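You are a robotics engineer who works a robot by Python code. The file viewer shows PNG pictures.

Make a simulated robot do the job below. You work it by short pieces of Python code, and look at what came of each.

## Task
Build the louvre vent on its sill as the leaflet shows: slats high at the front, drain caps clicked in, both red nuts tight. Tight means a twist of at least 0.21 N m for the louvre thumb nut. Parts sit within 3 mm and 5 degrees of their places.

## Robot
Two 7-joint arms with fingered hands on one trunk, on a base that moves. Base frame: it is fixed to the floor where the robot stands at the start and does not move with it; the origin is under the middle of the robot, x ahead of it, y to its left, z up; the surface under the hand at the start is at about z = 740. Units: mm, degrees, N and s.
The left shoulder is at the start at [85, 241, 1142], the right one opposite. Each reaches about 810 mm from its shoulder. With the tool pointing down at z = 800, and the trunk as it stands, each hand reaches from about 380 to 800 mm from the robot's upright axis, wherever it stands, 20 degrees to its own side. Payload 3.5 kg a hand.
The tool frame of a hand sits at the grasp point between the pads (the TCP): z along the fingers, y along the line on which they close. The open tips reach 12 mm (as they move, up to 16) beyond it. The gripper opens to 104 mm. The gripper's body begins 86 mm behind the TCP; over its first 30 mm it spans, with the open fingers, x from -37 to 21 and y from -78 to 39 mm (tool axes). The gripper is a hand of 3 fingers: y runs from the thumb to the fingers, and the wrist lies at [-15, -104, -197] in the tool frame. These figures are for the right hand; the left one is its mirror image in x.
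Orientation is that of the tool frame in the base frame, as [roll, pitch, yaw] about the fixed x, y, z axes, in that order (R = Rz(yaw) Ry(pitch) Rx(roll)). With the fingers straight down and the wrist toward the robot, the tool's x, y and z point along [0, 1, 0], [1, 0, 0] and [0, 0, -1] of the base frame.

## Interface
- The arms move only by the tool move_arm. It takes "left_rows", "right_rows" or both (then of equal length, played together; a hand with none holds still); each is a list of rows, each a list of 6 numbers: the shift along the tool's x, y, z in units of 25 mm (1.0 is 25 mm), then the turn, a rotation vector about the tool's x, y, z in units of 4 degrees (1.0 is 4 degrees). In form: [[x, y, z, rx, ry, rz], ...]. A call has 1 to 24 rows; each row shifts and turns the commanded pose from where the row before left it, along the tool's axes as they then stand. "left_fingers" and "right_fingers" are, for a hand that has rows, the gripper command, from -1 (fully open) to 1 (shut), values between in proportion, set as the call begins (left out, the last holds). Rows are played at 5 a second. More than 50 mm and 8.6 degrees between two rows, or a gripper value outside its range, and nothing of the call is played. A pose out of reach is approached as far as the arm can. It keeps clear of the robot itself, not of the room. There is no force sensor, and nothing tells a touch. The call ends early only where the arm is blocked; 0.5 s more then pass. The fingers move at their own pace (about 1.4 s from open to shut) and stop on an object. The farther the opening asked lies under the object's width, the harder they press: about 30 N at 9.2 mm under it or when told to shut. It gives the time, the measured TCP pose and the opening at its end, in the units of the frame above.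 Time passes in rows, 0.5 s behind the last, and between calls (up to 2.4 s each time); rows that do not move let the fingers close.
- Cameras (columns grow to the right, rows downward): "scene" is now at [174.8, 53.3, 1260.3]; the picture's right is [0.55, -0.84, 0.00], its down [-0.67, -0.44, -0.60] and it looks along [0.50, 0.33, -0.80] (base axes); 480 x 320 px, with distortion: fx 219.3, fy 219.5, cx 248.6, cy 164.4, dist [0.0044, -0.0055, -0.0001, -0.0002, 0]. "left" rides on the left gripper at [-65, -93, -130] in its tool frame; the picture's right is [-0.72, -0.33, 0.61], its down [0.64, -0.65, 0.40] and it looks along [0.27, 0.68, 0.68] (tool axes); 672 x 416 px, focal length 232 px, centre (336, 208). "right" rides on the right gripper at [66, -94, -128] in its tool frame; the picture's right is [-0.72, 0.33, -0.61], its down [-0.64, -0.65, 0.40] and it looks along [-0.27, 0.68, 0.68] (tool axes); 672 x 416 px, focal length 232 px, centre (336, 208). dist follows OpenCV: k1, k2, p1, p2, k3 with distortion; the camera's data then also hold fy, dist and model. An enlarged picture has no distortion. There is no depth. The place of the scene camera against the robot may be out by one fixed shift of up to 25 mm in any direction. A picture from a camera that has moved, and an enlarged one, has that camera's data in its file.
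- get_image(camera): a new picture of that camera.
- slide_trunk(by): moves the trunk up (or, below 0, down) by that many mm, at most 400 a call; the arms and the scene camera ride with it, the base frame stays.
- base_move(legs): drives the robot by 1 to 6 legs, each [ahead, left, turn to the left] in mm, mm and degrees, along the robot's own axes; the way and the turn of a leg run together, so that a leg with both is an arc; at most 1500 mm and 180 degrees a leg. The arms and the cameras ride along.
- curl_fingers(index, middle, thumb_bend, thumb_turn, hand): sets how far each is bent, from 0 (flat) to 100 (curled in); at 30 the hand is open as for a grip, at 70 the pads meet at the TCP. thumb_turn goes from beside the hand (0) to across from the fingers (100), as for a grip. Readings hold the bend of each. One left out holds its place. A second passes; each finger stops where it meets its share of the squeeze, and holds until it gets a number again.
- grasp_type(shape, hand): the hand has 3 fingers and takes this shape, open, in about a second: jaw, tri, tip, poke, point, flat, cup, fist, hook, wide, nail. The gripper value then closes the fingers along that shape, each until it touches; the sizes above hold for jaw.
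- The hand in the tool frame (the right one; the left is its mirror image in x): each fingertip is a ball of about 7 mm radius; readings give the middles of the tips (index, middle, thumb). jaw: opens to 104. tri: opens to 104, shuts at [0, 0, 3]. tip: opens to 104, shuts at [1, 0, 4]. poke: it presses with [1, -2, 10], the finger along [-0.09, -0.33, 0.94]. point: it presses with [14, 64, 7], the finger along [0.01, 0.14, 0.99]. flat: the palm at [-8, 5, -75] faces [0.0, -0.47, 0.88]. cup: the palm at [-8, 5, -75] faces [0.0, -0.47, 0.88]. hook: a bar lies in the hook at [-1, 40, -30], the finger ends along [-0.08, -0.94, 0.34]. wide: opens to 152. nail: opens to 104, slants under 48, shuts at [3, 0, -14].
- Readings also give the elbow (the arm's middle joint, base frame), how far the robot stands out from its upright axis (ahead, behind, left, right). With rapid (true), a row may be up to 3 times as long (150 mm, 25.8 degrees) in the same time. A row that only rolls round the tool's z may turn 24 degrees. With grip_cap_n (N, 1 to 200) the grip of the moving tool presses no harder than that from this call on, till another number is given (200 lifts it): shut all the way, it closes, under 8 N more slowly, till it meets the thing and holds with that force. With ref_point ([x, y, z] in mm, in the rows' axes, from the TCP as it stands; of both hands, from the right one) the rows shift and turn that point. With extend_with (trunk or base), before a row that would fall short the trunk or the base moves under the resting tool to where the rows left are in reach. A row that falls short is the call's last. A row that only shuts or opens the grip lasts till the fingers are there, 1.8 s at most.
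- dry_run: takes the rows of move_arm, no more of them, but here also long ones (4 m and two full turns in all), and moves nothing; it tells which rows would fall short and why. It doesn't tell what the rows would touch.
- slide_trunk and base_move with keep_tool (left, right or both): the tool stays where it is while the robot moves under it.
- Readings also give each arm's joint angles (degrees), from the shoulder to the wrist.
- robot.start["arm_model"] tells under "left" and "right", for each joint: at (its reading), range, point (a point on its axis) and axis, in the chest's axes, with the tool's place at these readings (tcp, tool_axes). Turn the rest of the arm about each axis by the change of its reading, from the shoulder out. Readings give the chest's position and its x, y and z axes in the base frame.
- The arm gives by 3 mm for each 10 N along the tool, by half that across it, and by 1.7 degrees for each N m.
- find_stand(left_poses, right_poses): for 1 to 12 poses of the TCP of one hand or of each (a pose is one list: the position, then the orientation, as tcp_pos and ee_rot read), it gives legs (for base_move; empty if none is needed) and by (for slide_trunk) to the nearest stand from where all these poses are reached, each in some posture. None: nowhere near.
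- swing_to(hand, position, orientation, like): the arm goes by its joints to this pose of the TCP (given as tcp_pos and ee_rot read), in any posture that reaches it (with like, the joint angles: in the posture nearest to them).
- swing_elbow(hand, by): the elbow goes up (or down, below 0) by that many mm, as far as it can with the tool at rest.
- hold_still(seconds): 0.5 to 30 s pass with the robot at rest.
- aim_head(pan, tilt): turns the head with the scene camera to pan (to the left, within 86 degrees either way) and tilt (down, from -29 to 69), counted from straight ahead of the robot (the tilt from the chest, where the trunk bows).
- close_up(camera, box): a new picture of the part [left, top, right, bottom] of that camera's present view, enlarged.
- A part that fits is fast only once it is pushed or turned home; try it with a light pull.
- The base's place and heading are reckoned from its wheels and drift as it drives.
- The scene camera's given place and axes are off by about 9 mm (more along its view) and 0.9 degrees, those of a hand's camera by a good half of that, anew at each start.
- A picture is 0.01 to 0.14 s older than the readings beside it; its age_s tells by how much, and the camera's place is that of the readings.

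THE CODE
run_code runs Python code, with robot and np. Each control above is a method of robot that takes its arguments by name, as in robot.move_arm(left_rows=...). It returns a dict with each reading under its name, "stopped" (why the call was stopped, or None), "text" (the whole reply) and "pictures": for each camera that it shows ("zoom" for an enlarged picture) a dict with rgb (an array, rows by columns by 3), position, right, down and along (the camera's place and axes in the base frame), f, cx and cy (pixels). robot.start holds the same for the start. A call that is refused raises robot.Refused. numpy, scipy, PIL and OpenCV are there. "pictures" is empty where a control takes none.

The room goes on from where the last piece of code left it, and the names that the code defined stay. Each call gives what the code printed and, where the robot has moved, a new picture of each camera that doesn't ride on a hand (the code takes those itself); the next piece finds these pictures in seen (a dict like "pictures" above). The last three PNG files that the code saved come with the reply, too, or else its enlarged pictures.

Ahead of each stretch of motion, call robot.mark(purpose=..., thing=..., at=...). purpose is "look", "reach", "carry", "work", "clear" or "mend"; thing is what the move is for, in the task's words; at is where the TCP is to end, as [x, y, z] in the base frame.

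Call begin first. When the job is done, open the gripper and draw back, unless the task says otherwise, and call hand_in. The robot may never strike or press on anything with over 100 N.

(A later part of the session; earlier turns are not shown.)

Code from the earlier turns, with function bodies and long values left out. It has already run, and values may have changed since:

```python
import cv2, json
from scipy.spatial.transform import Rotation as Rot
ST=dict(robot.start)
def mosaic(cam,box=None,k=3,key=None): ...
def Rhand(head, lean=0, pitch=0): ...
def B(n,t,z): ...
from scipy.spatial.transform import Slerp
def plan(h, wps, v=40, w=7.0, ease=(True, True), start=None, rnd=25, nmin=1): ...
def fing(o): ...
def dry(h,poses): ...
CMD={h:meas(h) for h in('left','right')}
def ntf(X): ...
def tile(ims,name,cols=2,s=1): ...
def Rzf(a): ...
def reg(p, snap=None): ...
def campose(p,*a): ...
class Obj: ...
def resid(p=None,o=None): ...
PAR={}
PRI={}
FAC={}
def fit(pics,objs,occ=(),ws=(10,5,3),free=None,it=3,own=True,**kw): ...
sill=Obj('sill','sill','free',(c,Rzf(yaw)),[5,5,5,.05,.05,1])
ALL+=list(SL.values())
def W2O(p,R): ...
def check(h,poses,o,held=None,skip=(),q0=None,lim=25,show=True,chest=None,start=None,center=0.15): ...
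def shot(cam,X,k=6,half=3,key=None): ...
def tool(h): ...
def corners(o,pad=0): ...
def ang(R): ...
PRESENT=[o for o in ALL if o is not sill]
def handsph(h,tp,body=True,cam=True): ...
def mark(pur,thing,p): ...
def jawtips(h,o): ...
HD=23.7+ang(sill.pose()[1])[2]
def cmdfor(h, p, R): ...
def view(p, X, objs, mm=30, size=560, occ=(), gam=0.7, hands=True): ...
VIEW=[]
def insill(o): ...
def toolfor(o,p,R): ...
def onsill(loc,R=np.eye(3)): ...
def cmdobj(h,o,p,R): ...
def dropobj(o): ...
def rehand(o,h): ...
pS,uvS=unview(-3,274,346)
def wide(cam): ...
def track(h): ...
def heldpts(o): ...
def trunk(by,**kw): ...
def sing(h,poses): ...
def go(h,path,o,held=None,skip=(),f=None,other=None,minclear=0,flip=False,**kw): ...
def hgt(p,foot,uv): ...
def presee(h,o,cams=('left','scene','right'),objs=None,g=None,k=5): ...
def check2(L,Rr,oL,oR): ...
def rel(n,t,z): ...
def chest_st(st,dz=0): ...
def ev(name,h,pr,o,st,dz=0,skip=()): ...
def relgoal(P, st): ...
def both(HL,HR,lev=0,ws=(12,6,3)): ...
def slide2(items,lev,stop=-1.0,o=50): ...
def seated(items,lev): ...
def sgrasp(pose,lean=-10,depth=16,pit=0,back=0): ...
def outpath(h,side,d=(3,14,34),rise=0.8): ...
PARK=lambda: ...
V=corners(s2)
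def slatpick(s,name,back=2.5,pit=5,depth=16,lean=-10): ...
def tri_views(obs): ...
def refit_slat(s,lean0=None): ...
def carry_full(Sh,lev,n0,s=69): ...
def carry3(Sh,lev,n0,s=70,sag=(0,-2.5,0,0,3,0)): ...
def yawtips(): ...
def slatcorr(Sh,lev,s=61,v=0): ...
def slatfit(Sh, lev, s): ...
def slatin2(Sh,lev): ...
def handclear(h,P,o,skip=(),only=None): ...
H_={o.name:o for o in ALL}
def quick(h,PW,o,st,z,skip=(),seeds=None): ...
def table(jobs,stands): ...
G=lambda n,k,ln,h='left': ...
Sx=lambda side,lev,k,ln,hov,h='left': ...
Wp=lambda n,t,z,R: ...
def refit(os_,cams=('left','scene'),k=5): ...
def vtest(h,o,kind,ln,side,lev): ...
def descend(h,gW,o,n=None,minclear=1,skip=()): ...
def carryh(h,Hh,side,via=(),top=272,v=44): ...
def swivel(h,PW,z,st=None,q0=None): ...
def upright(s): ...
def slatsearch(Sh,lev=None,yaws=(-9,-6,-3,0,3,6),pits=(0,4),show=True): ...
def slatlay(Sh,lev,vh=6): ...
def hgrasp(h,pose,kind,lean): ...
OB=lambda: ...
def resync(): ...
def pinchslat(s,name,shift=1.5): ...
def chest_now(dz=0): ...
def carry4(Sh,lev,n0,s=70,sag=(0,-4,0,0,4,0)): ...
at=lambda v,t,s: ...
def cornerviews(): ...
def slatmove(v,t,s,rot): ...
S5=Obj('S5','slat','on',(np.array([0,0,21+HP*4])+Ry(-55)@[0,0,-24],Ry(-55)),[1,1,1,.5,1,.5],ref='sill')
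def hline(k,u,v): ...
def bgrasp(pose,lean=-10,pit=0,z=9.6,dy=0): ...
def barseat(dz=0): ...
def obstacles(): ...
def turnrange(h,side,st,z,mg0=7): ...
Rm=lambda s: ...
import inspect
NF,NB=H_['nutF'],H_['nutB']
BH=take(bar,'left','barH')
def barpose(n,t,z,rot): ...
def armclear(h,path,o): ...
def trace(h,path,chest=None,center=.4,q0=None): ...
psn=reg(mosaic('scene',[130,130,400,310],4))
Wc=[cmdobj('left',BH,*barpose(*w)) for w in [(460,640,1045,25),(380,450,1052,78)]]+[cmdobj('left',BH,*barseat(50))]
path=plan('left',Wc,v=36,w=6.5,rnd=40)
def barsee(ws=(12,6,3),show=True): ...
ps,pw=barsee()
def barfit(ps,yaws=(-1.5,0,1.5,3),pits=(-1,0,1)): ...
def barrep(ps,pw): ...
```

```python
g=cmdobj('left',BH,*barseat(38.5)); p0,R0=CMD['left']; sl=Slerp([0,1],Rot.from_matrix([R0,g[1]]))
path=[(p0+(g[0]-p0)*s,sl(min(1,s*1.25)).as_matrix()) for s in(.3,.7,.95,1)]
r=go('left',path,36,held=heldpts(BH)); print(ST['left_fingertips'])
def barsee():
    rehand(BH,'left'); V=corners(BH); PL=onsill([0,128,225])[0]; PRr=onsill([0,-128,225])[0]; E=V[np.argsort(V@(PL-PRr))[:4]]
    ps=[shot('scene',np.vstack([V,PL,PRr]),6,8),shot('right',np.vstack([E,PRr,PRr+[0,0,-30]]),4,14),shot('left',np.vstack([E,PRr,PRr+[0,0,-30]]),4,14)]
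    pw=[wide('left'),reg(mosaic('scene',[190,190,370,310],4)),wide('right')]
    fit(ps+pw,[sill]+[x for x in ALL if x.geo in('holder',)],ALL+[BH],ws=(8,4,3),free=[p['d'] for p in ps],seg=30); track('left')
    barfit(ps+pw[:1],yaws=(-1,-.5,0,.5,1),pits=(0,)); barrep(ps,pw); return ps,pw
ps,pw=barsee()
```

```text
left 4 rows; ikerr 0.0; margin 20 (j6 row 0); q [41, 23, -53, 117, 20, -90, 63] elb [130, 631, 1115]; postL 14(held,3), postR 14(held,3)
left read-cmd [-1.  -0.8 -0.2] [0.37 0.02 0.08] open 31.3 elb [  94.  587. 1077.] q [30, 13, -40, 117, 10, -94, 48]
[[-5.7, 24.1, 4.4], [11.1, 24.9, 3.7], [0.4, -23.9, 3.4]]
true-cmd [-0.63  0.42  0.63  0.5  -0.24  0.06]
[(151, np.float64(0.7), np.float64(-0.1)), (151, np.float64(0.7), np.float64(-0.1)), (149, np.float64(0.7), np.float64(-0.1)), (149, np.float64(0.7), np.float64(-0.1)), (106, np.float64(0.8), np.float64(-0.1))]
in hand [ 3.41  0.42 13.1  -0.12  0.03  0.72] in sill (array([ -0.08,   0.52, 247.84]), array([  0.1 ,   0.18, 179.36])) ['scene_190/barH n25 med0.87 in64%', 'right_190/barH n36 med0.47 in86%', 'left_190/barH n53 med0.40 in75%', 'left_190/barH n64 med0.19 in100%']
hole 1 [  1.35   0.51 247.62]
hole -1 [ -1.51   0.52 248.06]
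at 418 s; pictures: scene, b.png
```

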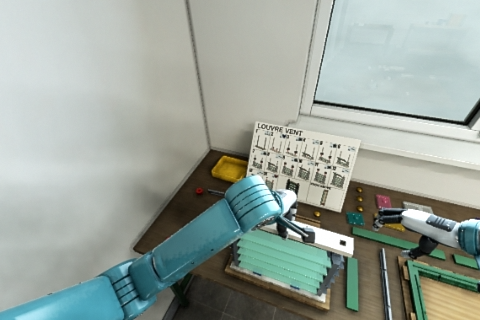

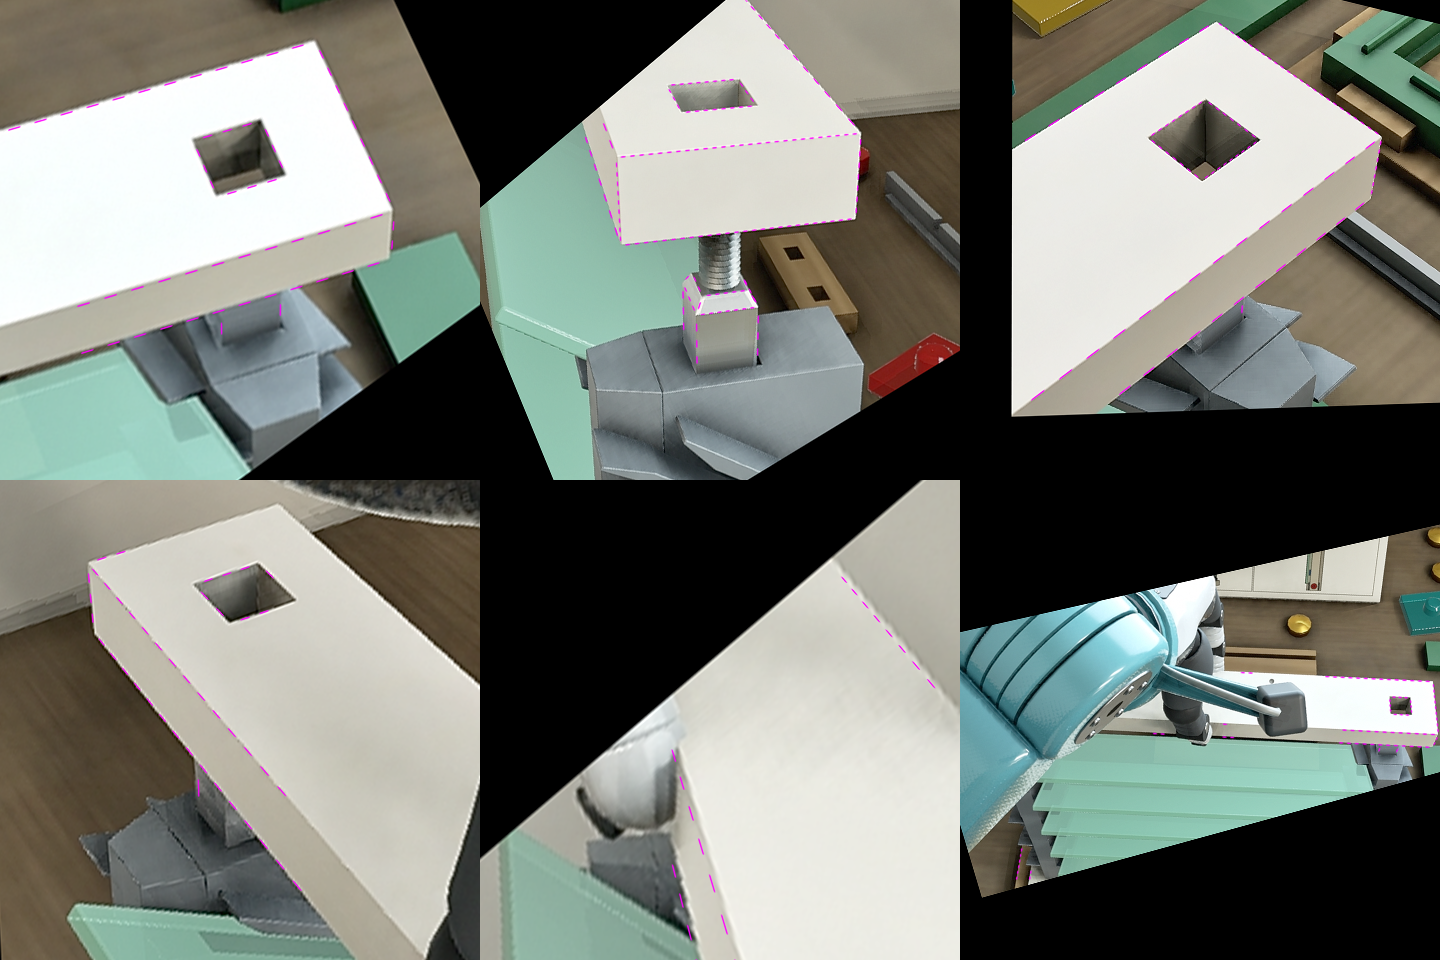

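```python
def barpath(dzs,yaw=0):
    return [cmdobj('left',BH,*onsill([0,0,210+dz],Rzf(180+yaw))) for dz in dzs]
path=barpath((36,30,22,16,10,5,2,0))
for o in (36,46): q,b=check('left',path,o,lim=30)
S5=H_['S5']; V=corners(S5); print(((V-sill.pose()[0])@sill.pose()[1]).round(1))
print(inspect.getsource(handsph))
```

```text
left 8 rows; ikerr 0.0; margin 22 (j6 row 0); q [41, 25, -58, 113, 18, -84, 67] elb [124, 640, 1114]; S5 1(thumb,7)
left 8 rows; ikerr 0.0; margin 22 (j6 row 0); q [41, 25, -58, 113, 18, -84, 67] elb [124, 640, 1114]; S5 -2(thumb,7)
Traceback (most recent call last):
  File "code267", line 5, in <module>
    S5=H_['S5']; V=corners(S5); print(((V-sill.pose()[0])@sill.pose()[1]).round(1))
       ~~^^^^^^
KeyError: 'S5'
at 418 s; pictures: none, as the robot has not moved
```

```python
S5=[o for o in ALL if o.name=='S5'][0]; V=corners(S5); print(((V-sill.pose()[0])@sill.pose()[1]).round(1))
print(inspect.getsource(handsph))
pS,RS=sill.pose()
for dz in (6,3,0):
    tp,tR=toolfor(BH,*barseat(dz)); T=np.array(ST['left_fingertips'])@tR.T+tp; print(dz,((T-pS)@RS).round(1).tolist())
tile([view(pw[0],tool('left')[0],[BH,S5],55,700,occ=ALL),view(pw[2],tool('left')[0]+[0,0,-20],[BH,S5],70,700,occ=ALL)],'a.png',2)
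```

```text
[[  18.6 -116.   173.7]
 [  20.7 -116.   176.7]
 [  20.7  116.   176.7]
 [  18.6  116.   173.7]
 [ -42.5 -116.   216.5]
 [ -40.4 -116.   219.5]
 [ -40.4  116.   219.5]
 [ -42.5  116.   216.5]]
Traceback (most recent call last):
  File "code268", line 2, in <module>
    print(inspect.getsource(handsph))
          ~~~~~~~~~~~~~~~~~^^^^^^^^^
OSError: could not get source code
at 418 s; pictures: none, as the robot has not moved
```

```python
pS,RS=sill.pose()
for dz in (6,3,0):
    tp,tR=toolfor(BH,*barseat(dz)); T=np.array(ST['left_fingertips'])@tR.T+tp; print(dz,((T-pS)@RS).round(1).tolist())
C,r=handsph('left',jawtips('left',36)); print([(c.round(0).tolist(),round(float(x),1)) for c,x in zip(C,r) if c[1]<0 and c[2]>-50])
tile([view(pw[0],tool('left')[0],[BH,S5],55,700,occ=ALL),view(pw[2],tool('left')[0]+[0,0,-20],[BH,S5],70,700,occ=ALL)],'a.png',2)
```

```text
6 [[23.5, -7.7, 226.4], [24.5, 8.9, 224.1], [-24.4, -1.0, 225.8]]
3 [[23.5, -7.7, 223.4], [24.5, 8.9, 221.1], [-24.4, -1.0, 222.8]]
0 [[23.5, -7.7, 220.4], [24.5, 8.9, 218.1], [-24.4, -1.0, 219.8]]
[([-0.0, -26.0, 2.0], 8.0), ([-0.0, -28.0, -2.0], 8.4), ([-0.0, -30.0, -6.0], 8.8), ([-0.0, -32.0, -11.0], 9.1), ([-0.0, -35.0, -15.0], 9.5), ([-0.0, -35.0, -15.0], 9.5), ([-0.0, -36.0, -22.0], 10.1), ([-0.0, -38.0, -29.0], 10.8), ([-0.0, -40.0, -36.0], 11.4), ([-0.0, -42.0, -42.0], 12.0), ([-0.0, -42.0, -42.0], 12.0), ([-0.0, -42.0, -48.0], 13.2)]
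at 418 s; pictures: a.png
```

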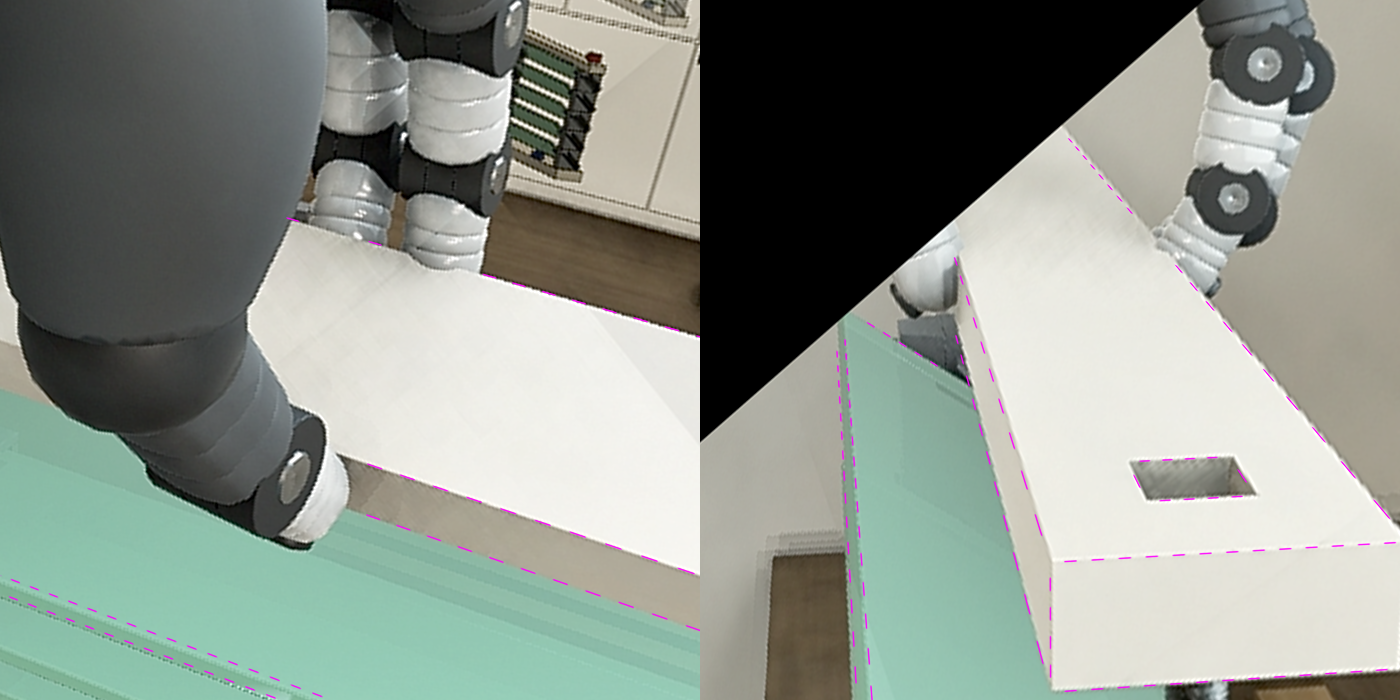

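```python
path=barpath((37,34,29,23,19,18),yaw=-0.1)
r=go('left',path,36); print(ST['left_fingertips'])
ps,pw=barsee()
```

```text
left 6 rows; ikerr 0.0; margin 21 (j6 row 0); q [41, 25, -56, 115, 19, -87, 66] elb [129, 638, 1117]; S5 16(thumb,5)
left read-cmd [0.5 0.6 2.2] [ 0.35 -0.17 -0.06] open 31.3 elb [  87.  590. 1072.] q [28, 14, -41, 115, 9, -91, 49]
[[-5.7, 24.1, 4.4], [11.1, 24.9, 3.7], [0.4, -23.9, 3.4]]
true-cmd [-0.27  0.82  0.88  0.46 -0.43 -0.1 ]
[(171, np.float64(0.7), np.float64(-0.1)), (170, np.float64(0.7), np.float64(-0.1)), (170, np.float64(0.7), np.float64(-0.1)), (170, np.float64(0.7), np.float64(-0.1)), (170, np.float64(0.7), np.float64(-0.1))]
in hand [ 3.43  0.4  13.1  -0.11 -0.04  0.71] in sill (array([  0.51,   0.22, 228.25]), array([  0.12,   0.1 , 179.73])) ['scene_191/barH n25 med0.44 in96%', 'right_191/barH n37 med0.18 in86%', 'left_191/barH n48 med0.24 in96%', 'left_191/barH n69 med0.12 in100%']
hole 1 [  1.11   0.21 227.98]
hole -1 [ -0.09   0.22 228.53]
at 419 s; pictures: scene, b.png
```

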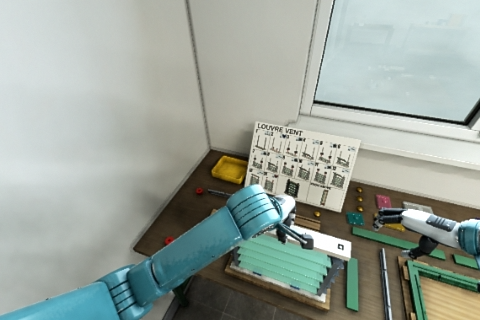

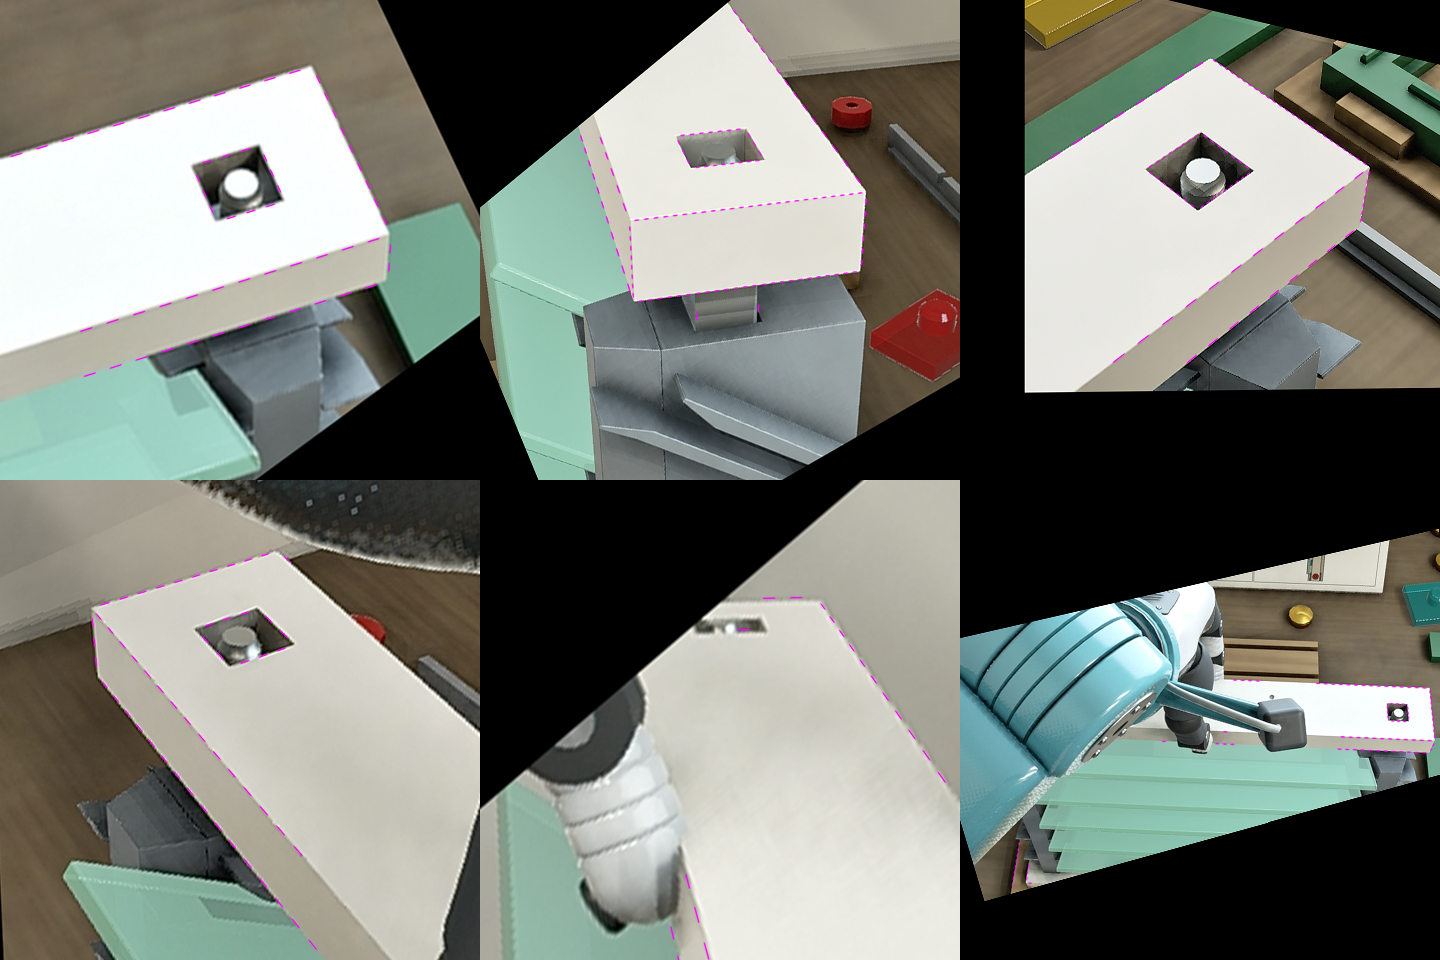

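```python
path=barpath((16,12,8,5,3.5),yaw=0)
r=go('left',path,36); print(ST['left_fingertips'])
ps,pw=barsee()
```

```text
left 5 rows; ikerr 0.0; margin 25 (j6 row 0); q [37, 23, -53, 114, 15, -86, 62] elb [114, 628, 1100]; S5 4(thumb,4)
left read-cmd [-0.3 -1.   1.1] [ 0.31 -0.41  0.29] open 31.5 elb [  81.  588. 1064.] q [27, 14, -41, 114, 7, -89, 49]
[[-5.7, 24.1, 4.4], [11.3, 24.6, 4.5], [0.4, -23.9, 3.4]]
true-cmd [ 0.46  0.41  1.17  0.43 -0.54  0.25]
[(147, np.float64(0.3), np.float64(0.0)), (146, np.float64(0.3), np.float64(0.0)), (145, np.float64(0.3), np.float64(0.0)), (145, np.float64(0.3), np.float64(0.0)), (57, np.float64(0.8), np.float64(0.1))]
in hand [ 3.82  0.29 13.    0.01  0.14  0.31] in sill (array([  0.42,  -0.28, 213.81]), array([  0.19,   0.26, 179.95])) ['scene_192/barH n25 med0.88 in76%', 'right_192/barH n33 med0.16 in88%', 'left_192/barH n42 med0.22 in90%', 'left_192/barH n60 med0.10 in100%']
hole 1 [  0.53  -0.28 213.39]
hole -1 [  0.31  -0.28 214.24]
at 421 s; pictures: scene, b.png
```

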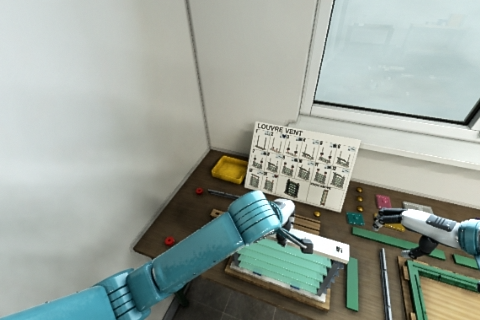

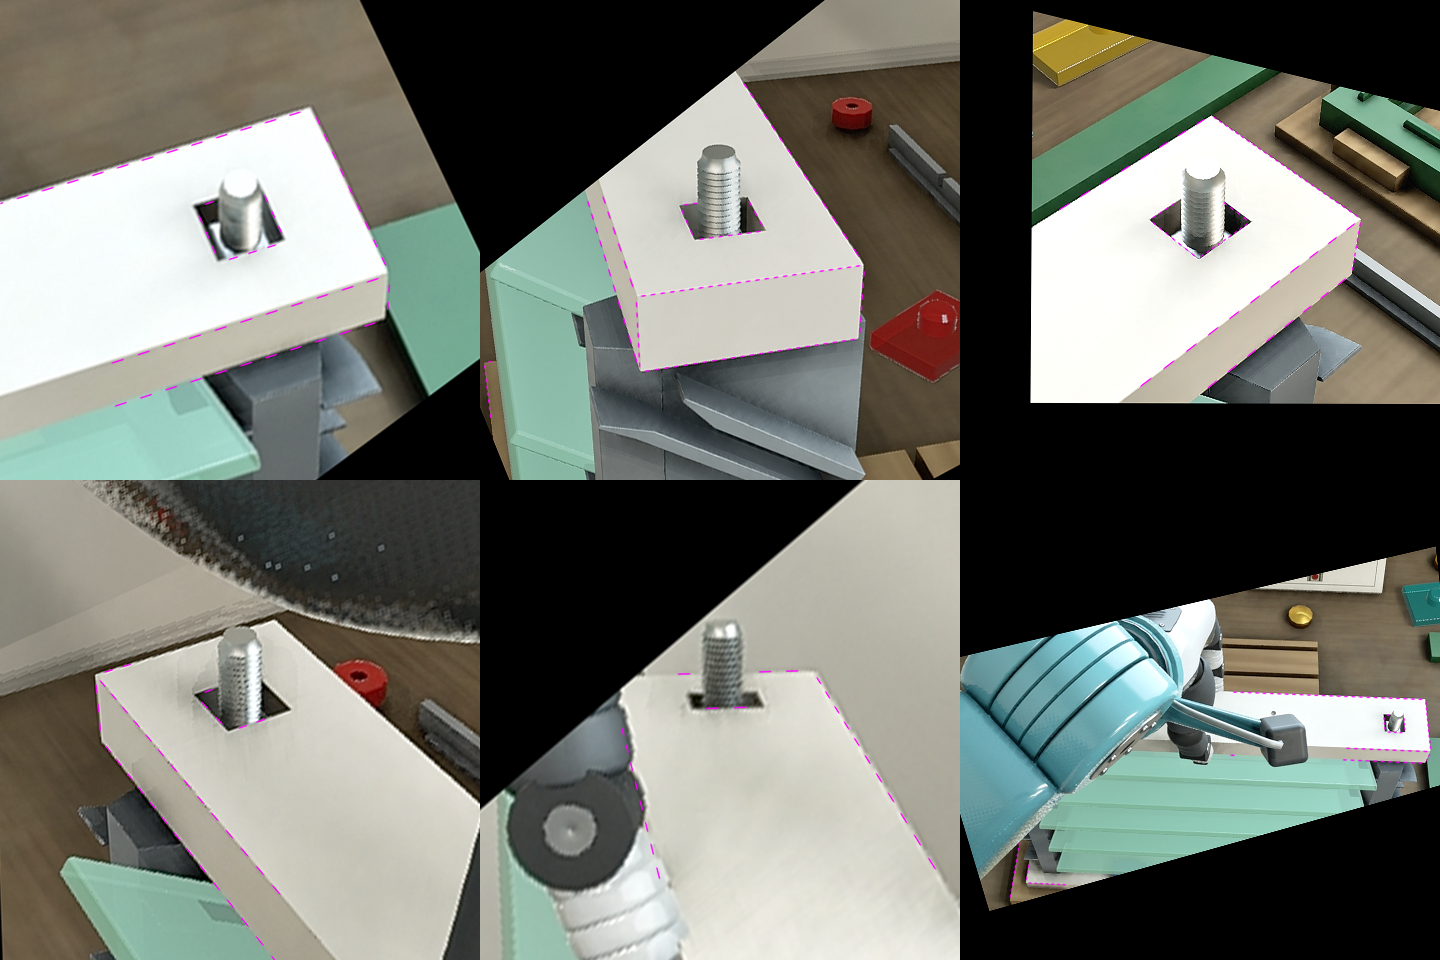

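```python
def ngrasp(p,head,z=11.7):
    R=Rhand(HD+head,0); return np.array(p)+[0,0,z]-R@np.array([2.3,0.6,3.7]),R
zc=ST['chest position'][2]
for z in (zc,1280,1200,1150,1110):
    print(z,'F',[(a,)+tuple(int(x) if not isinstance(x,str) else x for x in quick('left',ngrasp(NF.pose()[0],a),0,(-100,290),z)[:4]) for a in (10,30,50,70)])
    print(z,'B',[(a,)+tuple(int(x) if not isinstance(x,str) else x for x in quick('left',ngrasp(NB.pose()[0],a),0,(-100,290),z)[:4]) for a in (10,30,50,70)])
print([turnrange('left',s,(-100,290),zc) for s in(1,-1)])
print(PAR['g_nut'] if 'g_nut' in PAR else None)
```

```text
1330.1 F [(10, 50, 4, 486, 74), (30, 54, 4, 499, 99), (50, 53, 4, 521, 127), (70, 47, 4, 546, 130)]
1330.1 B [(10, -1, 0, 0, 0), (30, -1, 0, 0, 0), (50, -1, 0, 0, 0), (70, -1, 0, 0, 0)]
1280 F [(10, 62, 4, 441, 44), (30, 59, 4, 456, 64), (50, 52, 6, 478, 93), (70, 38, 6, 505, 129)]
1280 B [(10, -1, 0, 0, 0), (30, -1, 0, 0, 0), (50, -1, 0, 0, 0), (70, -1, 0, 0, 0)]
1200 F [(10, 42, 4, 370, 3), (30, 39, 4, 387, 16), (50, 39, 4, 412, 39), (70, 25, 6, 442, 72)]
1200 B [(10, -1, 0, 0, 0), (30, -1, 0, 0, 0), (50, -1, 0, 0, 0), (70, -1, 0, 0, 0)]
1150 F [(10, 32, 4, 327, -14), (30, 29, 4, 345, -5), (50, 29, 4, 373, 11), (70, 22, 6, 404, 19)]
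1150 B [(10, 17, 4, 536, 78), (30, 22, 4, 550, 114), (50, 13, 4, 576, 131), (70, -1, 0, 0, 0)]
1110 F [(10, 25, 4, 294, -18), (30, 21, 4, 314, -16), (50, 21, 4, 343, -5), (70, 20, 6, 376, 4)]
1110 B [(10, 35, 4, 510, 78), (30, 39, 4, 524, 106), (50, 34, 4, 550, 134), (70, 17, 4, 584, 110)]
['30j6..-160j6', '20j6..-140j2']
[15.11  5.71 17.83  7.    4.  ]
at 421 s; pictures: none, as the robot has not moved
```

```python
p0,R0=CMD['left']; up=(p0+[0,0,32],R0)
rel=[(p0,R0),(p0,R0),(p0+[0,0,6],R0),(p0+[0,0,18],R0)]
gN=ngrasp(NF.pose()[0],22); g=cmdfor('left',*gN); hov=(g[0]+[0,0,32],g[1])
dB=lambda n,t,z:B(n,t,z)-B(0,0,0)
path=rel+plan('left',[(p0+dB(0,5,45),R0),(p0+dB(-3,200,55),Rhand(HD+10,-5)),(hov[0]+dB(0,-25,190),g[1]),hov],v=40,w=6,ease=(False,True),start=rel[-1],rnd=35)
print(len(path)); q,b=check('left',path,46,lim=50); print(dry('left',path)[:30],sing('left',path))
trace('left',path[4::3])
for a in (20,0,-40,-80,-120,-140):
    P=W2O(*ngrasp(onsill([0,-128,226])[0],a)); print(a,end=' '); check2([P],[CMD['right']],44,63)
```

```text
20
left 20 rows; ikerr 0.0; margin 17 (j4 row 8); q [17, 52, -45, 76, 17, -35, 64] elb [8, 761, 1139]; S5 1(thumb,0), wall 1(forearm,13), nutF 19(finger,19), postL 26(finger,7), table 35(finger,19), S4 39(thumb,0)
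every row is in reach
left fin [555, 555, 553, 551, 530, 505, 479, 454, 430, 410, 395, 382, 373, 368, 375, 393, 414, 438, 459, 470]
[ 348.  365. 1037.] 0.0 [34, 19, -42, 119, 16, -95, 53] elb [ 106.  616. 1091.] wr [ 245.  415. 1228.] sh [ -62.  535. 1329.]
[ 347.  479. 1047.] 0.0 [32, 38, -36, 126, 26, -93, 57] elb [  82.  707. 1126.] wr [ 239.  507. 1242.] sh [ -62.  535. 1329.]
[ 344.  594. 1029.] 0.0 [25, 57, -30, 124, 32, -81, 59] elb [  30.  779. 1174.] wr [ 237.  598. 1225.] sh [ -62.  535. 1329.]
[339. 699. 979.] 0.0 [14, 68, -27, 114, 33, -65, 61] elb [  -9.  809. 1209.] wr [ 237.  680. 1177.] sh [ -62.  535. 1329.]
[338. 729. 872.] 0.0 [10, 59, -32, 96, 23, -50, 60] elb [ -14.  786. 1166.] wr [ 237.  707. 1071.] sh [ -62.  535. 1329.]
[338. 741. 786.] 0.0 [12, 49, -35, 76, 18, -37, 56] elb [  -3.  750. 1124.] wr [237. 718. 984.] sh [ -62.  535. 1329.]
20 between arms [52]
0 between arms [58]
-40 between arms [50]
-80 between arms [53]
-120 between arms [69]
-140 between arms [69]
at 421 s; pictures: scene
```

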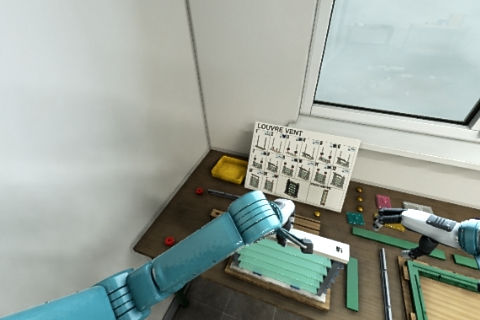

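```python
for hd in (40,55):
    gN=ngrasp(NF.pose()[0],hd); g=cmdfor('left',*gN); hov=(g[0]+[0,0,32],g[1])
    path=rel+plan('left',[(p0+dB(0,5,45),R0),(p0+dB(5,200,50),Rhand(HD+hd*.6,-6)),(hov[0]+dB(8,-45,160),Rhand(HD+hd,-2)),hov],v=40,w=6,ease=(False,True),start=rel[-1],rnd=35)
    for c in (0,.15,.4):
        print(hd,c,end=' '); q,b=check('left',path,46,lim=70,center=c)
trace('left',path[4::3],center=.15)
```

```text
40 0 left 20 rows; ikerr 0.3; margin 13 (j6 row 8); q [7, 33, -13, 77, 3, -52, 58] elb [-15, 693, 1074]; S5 1(thumb,0), nutF 20(finger,19), postL 25(finger,7), table 35(finger,19), S4 39(thumb,0), L5 51(finger,7), L5_rib 62(finger,6)
40 0.15 left 20 rows; ikerr 0.0; margin 16 (j6 row 7); q [13, 45, -34, 77, 8, -51, 75] elb [4, 735, 1111]; S5 1(thumb,0), nutF 20(finger,19), postL 25(finger,7), table 35(finger,19), S4 39(thumb,0), wall 44(forearm,14), L5 51(finger,7), L5_rib 62(finger,6)
40 0.4 left 20 rows; ikerr 0.0; margin 19 (j4 row 8); q [16, 47, -41, 77, 10, -50, 80] elb [12, 744, 1122]; S5 1(thumb,0), nutF 20(finger,19), wall 25(forearm,13), postL 25(finger,7), table 35(finger,19), S4 39(thumb,0), L5 51(finger,7), L5_rib 62(finger,6)
55 0 left 20 rows; ikerr 0.3; margin 8 (j6 row 9); q [10, 30, -14, 75, -4, -62, 72] elb [0, 678, 1069]; S5 1(thumb,0), nutF 19(finger,19), postL 24(finger,7), table 35(finger,19), S4 39(thumb,0), L5 51(finger,7), L5_rib 62(finger,7)
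55 0.15 left 20 rows; ikerr 0.0; margin 11 (j6 row 9); q [15, 39, -32, 75, 4, -62, 85] elb [15, 715, 1097]; S5 1(thumb,0), nutF 19(finger,19), postL 24(finger,7), table 35(finger,19), S4 39(thumb,0), L5 51(finger,7), L5_rib 62(finger,7), wall 68(forearm,14)
55 0.4 left 20 rows; ikerr 0.0; margin 16 (j6 row 9); q [18, 43, -40, 75, 7, -61, 91] elb [24, 727, 1111]; S5 1(thumb,0), nutF 19(finger,19), postL 24(finger,7), table 35(finger,19), S4 39(thumb,0), wall 40(forearm,13), L5 51(finger,7), L5_rib 62(finger,7)
[ 349.  362. 1036.] 0.0 [31, 16, -39, 119, 12, -96, 51] elb [  99.  600. 1081.] wr [ 244.  411. 1228.] sh [ -62.  535. 1329.]
[ 352.  462. 1044.] 0.0 [29, 25, -32, 124, 10, -104, 60] elb [  84.  647. 1088.] wr [ 240.  469. 1238.] sh [ -62.  535. 1329.]
[ 353.  563. 1032.] 0.0 [24, 33, -24, 123, 10, -105, 66] elb [  57.  690. 1098.] wr [ 248.  531. 1227.] sh [ -62.  535. 1329.]
[349. 663. 968.] 0.0 [15, 39, -18, 113, 7, -96, 73] elb [  17.  718. 1100.] wr [ 262.  600. 1164.] sh [ -62.  535. 1329.]
[344. 718. 870.] 0.0 [10, 38, -18, 95, 3, -78, 76] elb [  -3.  712. 1090.] wr [ 268.  645. 1067.] sh [ -62.  535. 1329.]
[339. 741. 786.] 0.0 [11, 33, -20, 75, -1, -62, 77] elb [   4.  692. 1078.] wr [267. 668. 984.] sh [ -62.  535. 1329.]
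at 421 s; pictures: none, as the robot has not moved
```

```python
path=rel+[(p0+dB(0,2,31),R0),(p0+dB(0,8,40),R0)]
mark('clear','head bar',path[-1][0])
r=go('left',path,46,f=fing(46),minclear=-1); print(ST['left_fingertips'])
BS=Obj('barS','bar','on',barseat(0),[2,2,2,2,2,1]) if False else None
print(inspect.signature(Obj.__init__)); print([ (o.kind,o.R0.round(2).tolist(),PAR[o.pn]) for o in ALL if o.name=='S5'])
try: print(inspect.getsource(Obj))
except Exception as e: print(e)
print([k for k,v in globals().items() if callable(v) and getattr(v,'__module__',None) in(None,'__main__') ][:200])
```

```text
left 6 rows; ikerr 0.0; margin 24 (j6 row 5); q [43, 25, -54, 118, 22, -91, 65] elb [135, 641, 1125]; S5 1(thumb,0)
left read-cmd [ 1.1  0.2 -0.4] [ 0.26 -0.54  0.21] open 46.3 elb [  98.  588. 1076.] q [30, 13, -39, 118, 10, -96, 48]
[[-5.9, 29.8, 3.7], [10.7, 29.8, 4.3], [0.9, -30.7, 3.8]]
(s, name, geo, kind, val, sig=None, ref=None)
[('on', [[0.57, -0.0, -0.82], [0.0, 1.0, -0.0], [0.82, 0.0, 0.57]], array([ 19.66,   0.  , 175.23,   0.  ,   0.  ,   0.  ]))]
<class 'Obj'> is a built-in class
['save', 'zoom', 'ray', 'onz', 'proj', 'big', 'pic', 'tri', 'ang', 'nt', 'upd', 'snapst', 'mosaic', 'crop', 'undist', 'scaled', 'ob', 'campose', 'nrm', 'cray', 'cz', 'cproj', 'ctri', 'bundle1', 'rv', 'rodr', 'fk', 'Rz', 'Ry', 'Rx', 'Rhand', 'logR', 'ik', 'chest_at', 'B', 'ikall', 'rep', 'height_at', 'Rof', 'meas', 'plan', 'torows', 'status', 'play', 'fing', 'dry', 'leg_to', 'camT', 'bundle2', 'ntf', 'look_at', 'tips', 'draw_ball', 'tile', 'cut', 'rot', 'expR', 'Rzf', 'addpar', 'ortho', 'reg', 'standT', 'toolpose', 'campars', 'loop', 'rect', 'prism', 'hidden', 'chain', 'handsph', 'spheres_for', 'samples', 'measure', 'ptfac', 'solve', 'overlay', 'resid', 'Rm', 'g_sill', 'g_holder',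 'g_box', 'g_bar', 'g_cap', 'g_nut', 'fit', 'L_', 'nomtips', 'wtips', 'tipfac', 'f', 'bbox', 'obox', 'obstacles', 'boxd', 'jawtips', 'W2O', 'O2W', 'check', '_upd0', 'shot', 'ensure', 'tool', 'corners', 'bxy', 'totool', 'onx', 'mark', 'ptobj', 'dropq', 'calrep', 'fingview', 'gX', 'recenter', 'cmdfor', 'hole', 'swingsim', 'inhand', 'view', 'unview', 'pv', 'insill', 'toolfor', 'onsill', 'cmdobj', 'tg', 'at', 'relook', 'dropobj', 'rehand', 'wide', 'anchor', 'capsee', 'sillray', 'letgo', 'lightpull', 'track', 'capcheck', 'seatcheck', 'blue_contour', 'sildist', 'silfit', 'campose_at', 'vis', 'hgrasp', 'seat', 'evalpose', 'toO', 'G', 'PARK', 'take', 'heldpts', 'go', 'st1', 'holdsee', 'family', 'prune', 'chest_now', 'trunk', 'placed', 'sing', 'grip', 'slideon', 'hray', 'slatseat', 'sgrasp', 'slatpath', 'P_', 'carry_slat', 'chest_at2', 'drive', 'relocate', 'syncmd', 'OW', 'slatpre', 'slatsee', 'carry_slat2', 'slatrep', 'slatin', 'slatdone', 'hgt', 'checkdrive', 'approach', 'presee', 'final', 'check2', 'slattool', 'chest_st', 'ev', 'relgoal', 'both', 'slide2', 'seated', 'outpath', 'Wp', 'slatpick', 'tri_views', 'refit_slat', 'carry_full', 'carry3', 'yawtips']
at 423 s; pictures: scene
```

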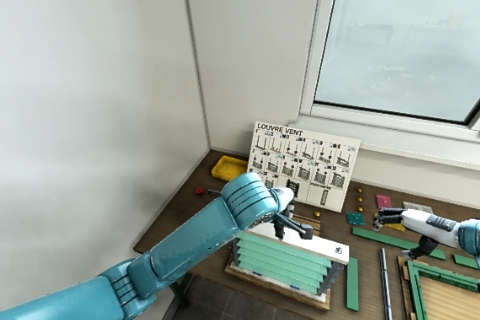

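```python
dropobj(BH)
BS=Obj('barS','bar','on',([0,0,210],Rzf(180)),[1,1,1.5,1,1,.5],ref='sill'); ALL.append(BS); PRESENT.append(BS)
V=corners(BS); PL=onsill([0,128,225])[0]; PRr=onsill([0,-128,225])[0]; E=V[np.argsort(V@(PL-PRr))[:4]]
ps=[shot('scene',np.vstack([V,PL,PRr]),6,8),shot('right',np.vstack([E,PRr,PRr+[0,0,-30]]),4,14),shot('left',np.vstack([E,PRr,PRr+[0,0,-30]]),4,14)]
pw=[wide('left'),reg(mosaic('scene',[190,190,370,310],4)),wide('right')]
fit(ps+pw,[sill]+[x for x in ALL if x.geo in('holder',)],ALL,ws=(8,4,3),free=[p['d'] for p in ps],seg=30); track('left')
fit(ps+pw[:1],[BS],ALL,ws=(8,4,3),seg=30); print(insill(BS),resid(o='barS'))
tile([view(ps[0],PRr,[BS],45,480,occ=ALL),view(ps[1],PRr,[BS],45,480,occ=ALL),view(ps[2],PRr,[BS],45,480,occ=ALL),view(pw[0],PL,[BS],45,480,occ=ALL),view(pw[2],PL,[BS],45,480,occ=ALL),view(pw[0],(PL+PRr)/2,[BS,S5],160,480,occ=ALL)],'b.png',3)
print('barS' in obstacles())
```

```text
true-cmd [ 0.15  0.49  1.42  0.32 -0.59  0.16]
(array([ -0.29,  -0.26, 211.4 ]), array([  -0.52,   -0.35, -179.77])) ['scene_193/barS n44 med0.38 in95%', 'right_193/barS n35 med0.76 in54%', 'left_193/barS n40 med0.40 in60%', 'left_193/barS n63 med0.12 in95%']
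True
at 423 s; pictures: b.png
```

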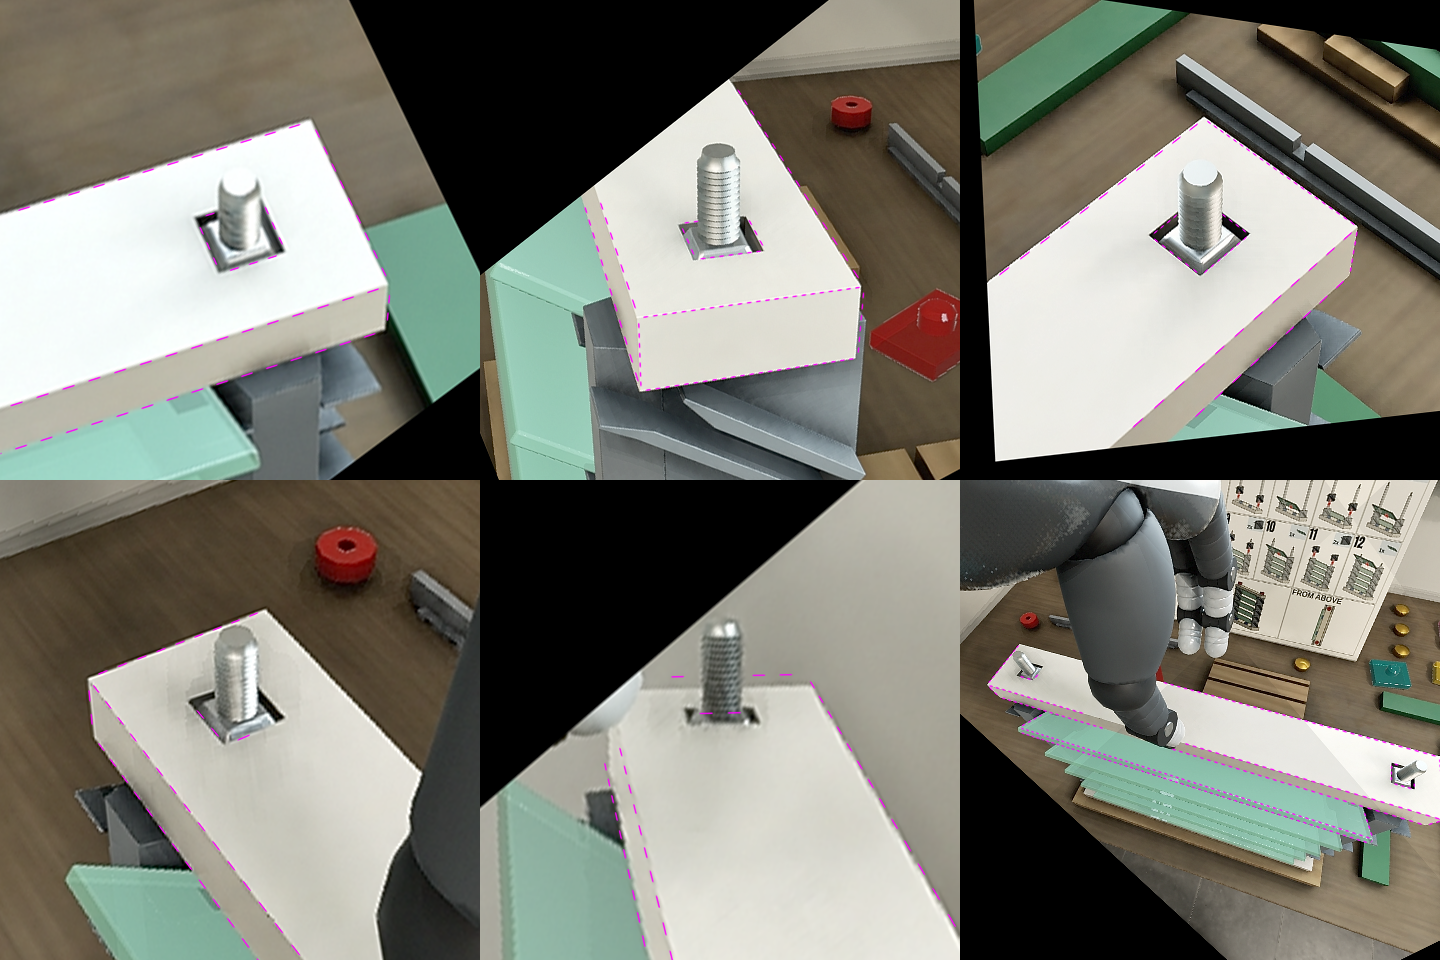

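```python
dropobj(BS); PAR[BS.pn]=np.array([0,0,210.,0,0,0]); 
fit(ps+pw,[BS],ALL,ws=(5,3),free=[p['d'] for p in ps]+[BS.pn],seg=30); print(insill(BS),resid(o='barS')); track('left')
tile([view(ps[1],PRr,[BS],45,480,occ=ALL),view(pw[0],PL,[BS],45,480,occ=ALL),view(pw[2],PL,[BS],45,480,occ=ALL)],'b.png',3)
```

```text
(array([  0.03,  -0.27, 210.41]), array([  -0.15,   -0.13, -179.97])) ['scene_193/barS n45 med0.13 in100%', 'right_193/barS n35 med0.14 in91%', 'left_193/barS n40 med0.13 in98%', 'left_193/barS n62 med0.06 in100%', 'scene_193/barS n31 med0.12 in100%', 'right_193/barS n38 med0.16 in100%']
true-cmd [ 0.8  -0.03  0.05  0.36 -0.53  0.13]
at 423 s; pictures: b.png
```

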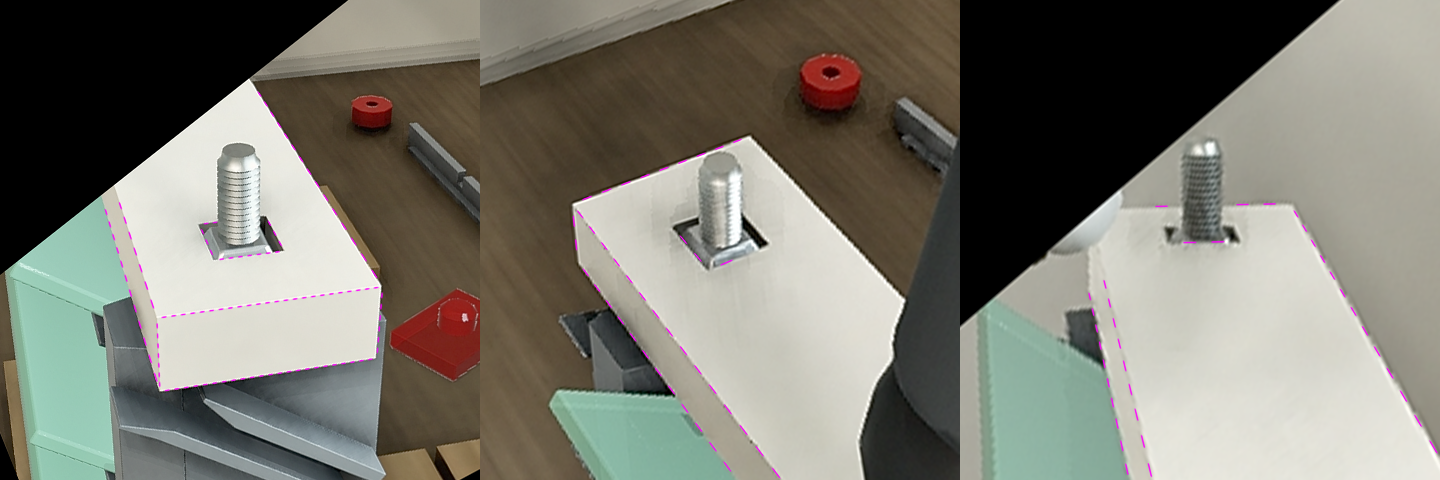

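```python
ims=[]
for p_,s in ((ps[0],-1),(ps[1],-1),(ps[2],-1),(pw[0],1),(pw[2],1)):
    c=onsill([0,128*s,238])[0]; im=view(p_,c,[],15,400); Hm=np.linalg.inv(VIEW[-1][1])
    for z,rr in((244,2.7),(242.5,4),(226,4)):
        X=np.array([onsill([rr*np.cos(a),128*s+rr*np.sin(a),z])[0] for a in np.linspace(0,2*np.pi,24)]); o,R=campose(p_); Y=(X-o)@R; U=np.c_[Y[:,0]/Y[:,2]*p_['f']+p_['cx']-.5,Y[:,1]/Y[:,2]*p_['f']+p_['cy']-.5]
        for u in cv2.perspectiveTransform(U.reshape(-1,1,2),Hm).reshape(-1,2): cv2.circle(im,tuple(u.round().astype(int)),1,(255,0,255),-1)
    ims.append(im)
tile(ims,'a.png',3)
```

```text
at 423 s; pictures: a.png
```

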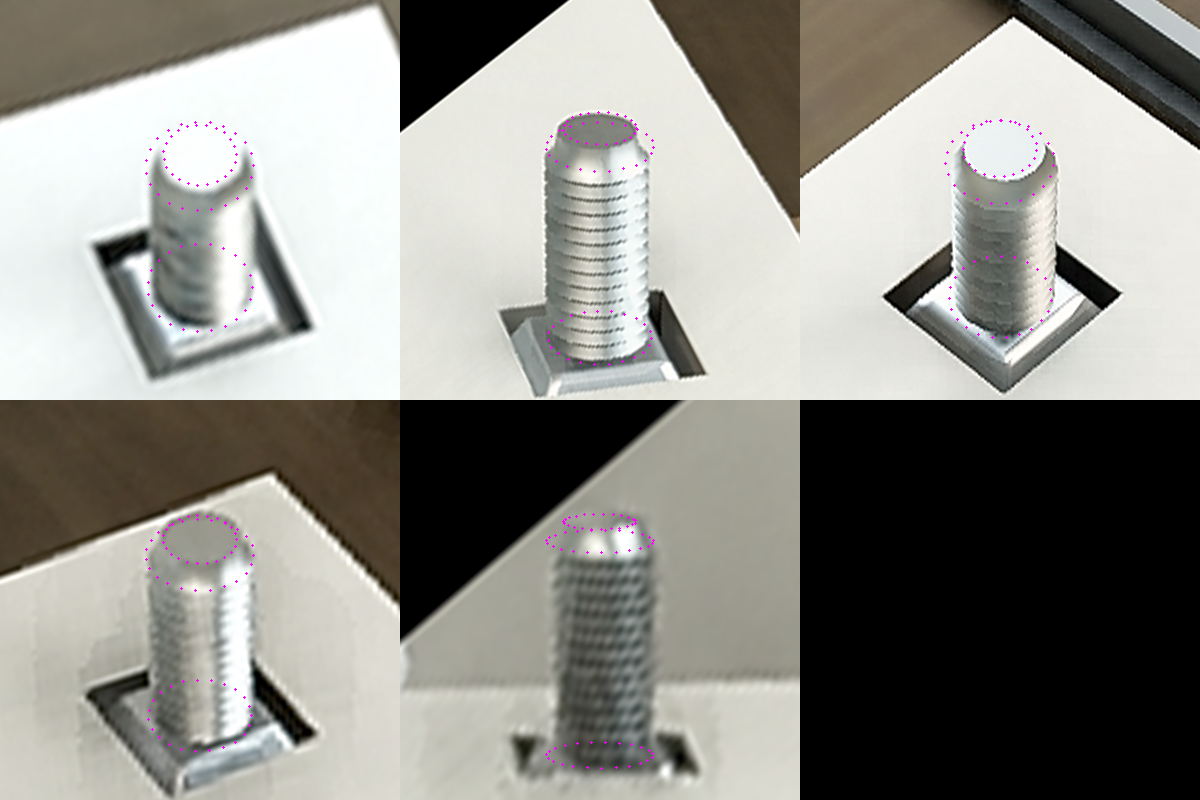

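```python
hd=48; p0,R0=CMD['left']
gN=ngrasp(NF.pose()[0],hd); g=cmdfor('left',*gN); hov=(g[0]+[0,0,32],g[1])
path=plan('left',[(p0+dB(4,110,14),Rhand(HD+hd*.3,-8)),(p0+dB(5,200,8),Rhand(HD+hd*.6,-6)),(hov[0]+dB(8,-45,160),Rhand(HD+hd,-2)),hov],v=42,w=6,rnd=35)
mark('reach','red thumb nut',g[0])
r=go('left',path,46,minclear=10)
ps=presee('left',NF,cams=('left','scene'),objs=[NF],k=5); print(ntf(NF.pose()[0]),ang(NF.pose()[1]))
```

```text
left 15 rows; ikerr 0.0; margin 16 (j6 row 3); q [16, 44, -37, 77, 7, -57, 84] elb [13, 731, 1110]; nutF 20(finger,14)
left read-cmd [-0.1  1.1  2.3] [ 0.27 -0.27  0.12] open 46.3 elb [  -8.  686. 1071.] q [8, 31, -13, 77, -2, -58, 66]
true-cmd [-0.    2.21  2.11  0.35 -0.31  0.04]
['left_194/nutF n33 med0.70 in82%', 'scene_194/nutF n6 med0.14 in83%']
[337.6 738.5 739.7] [ 0.    0.   -9.63]
at 426 s; pictures: scene, b.png
```

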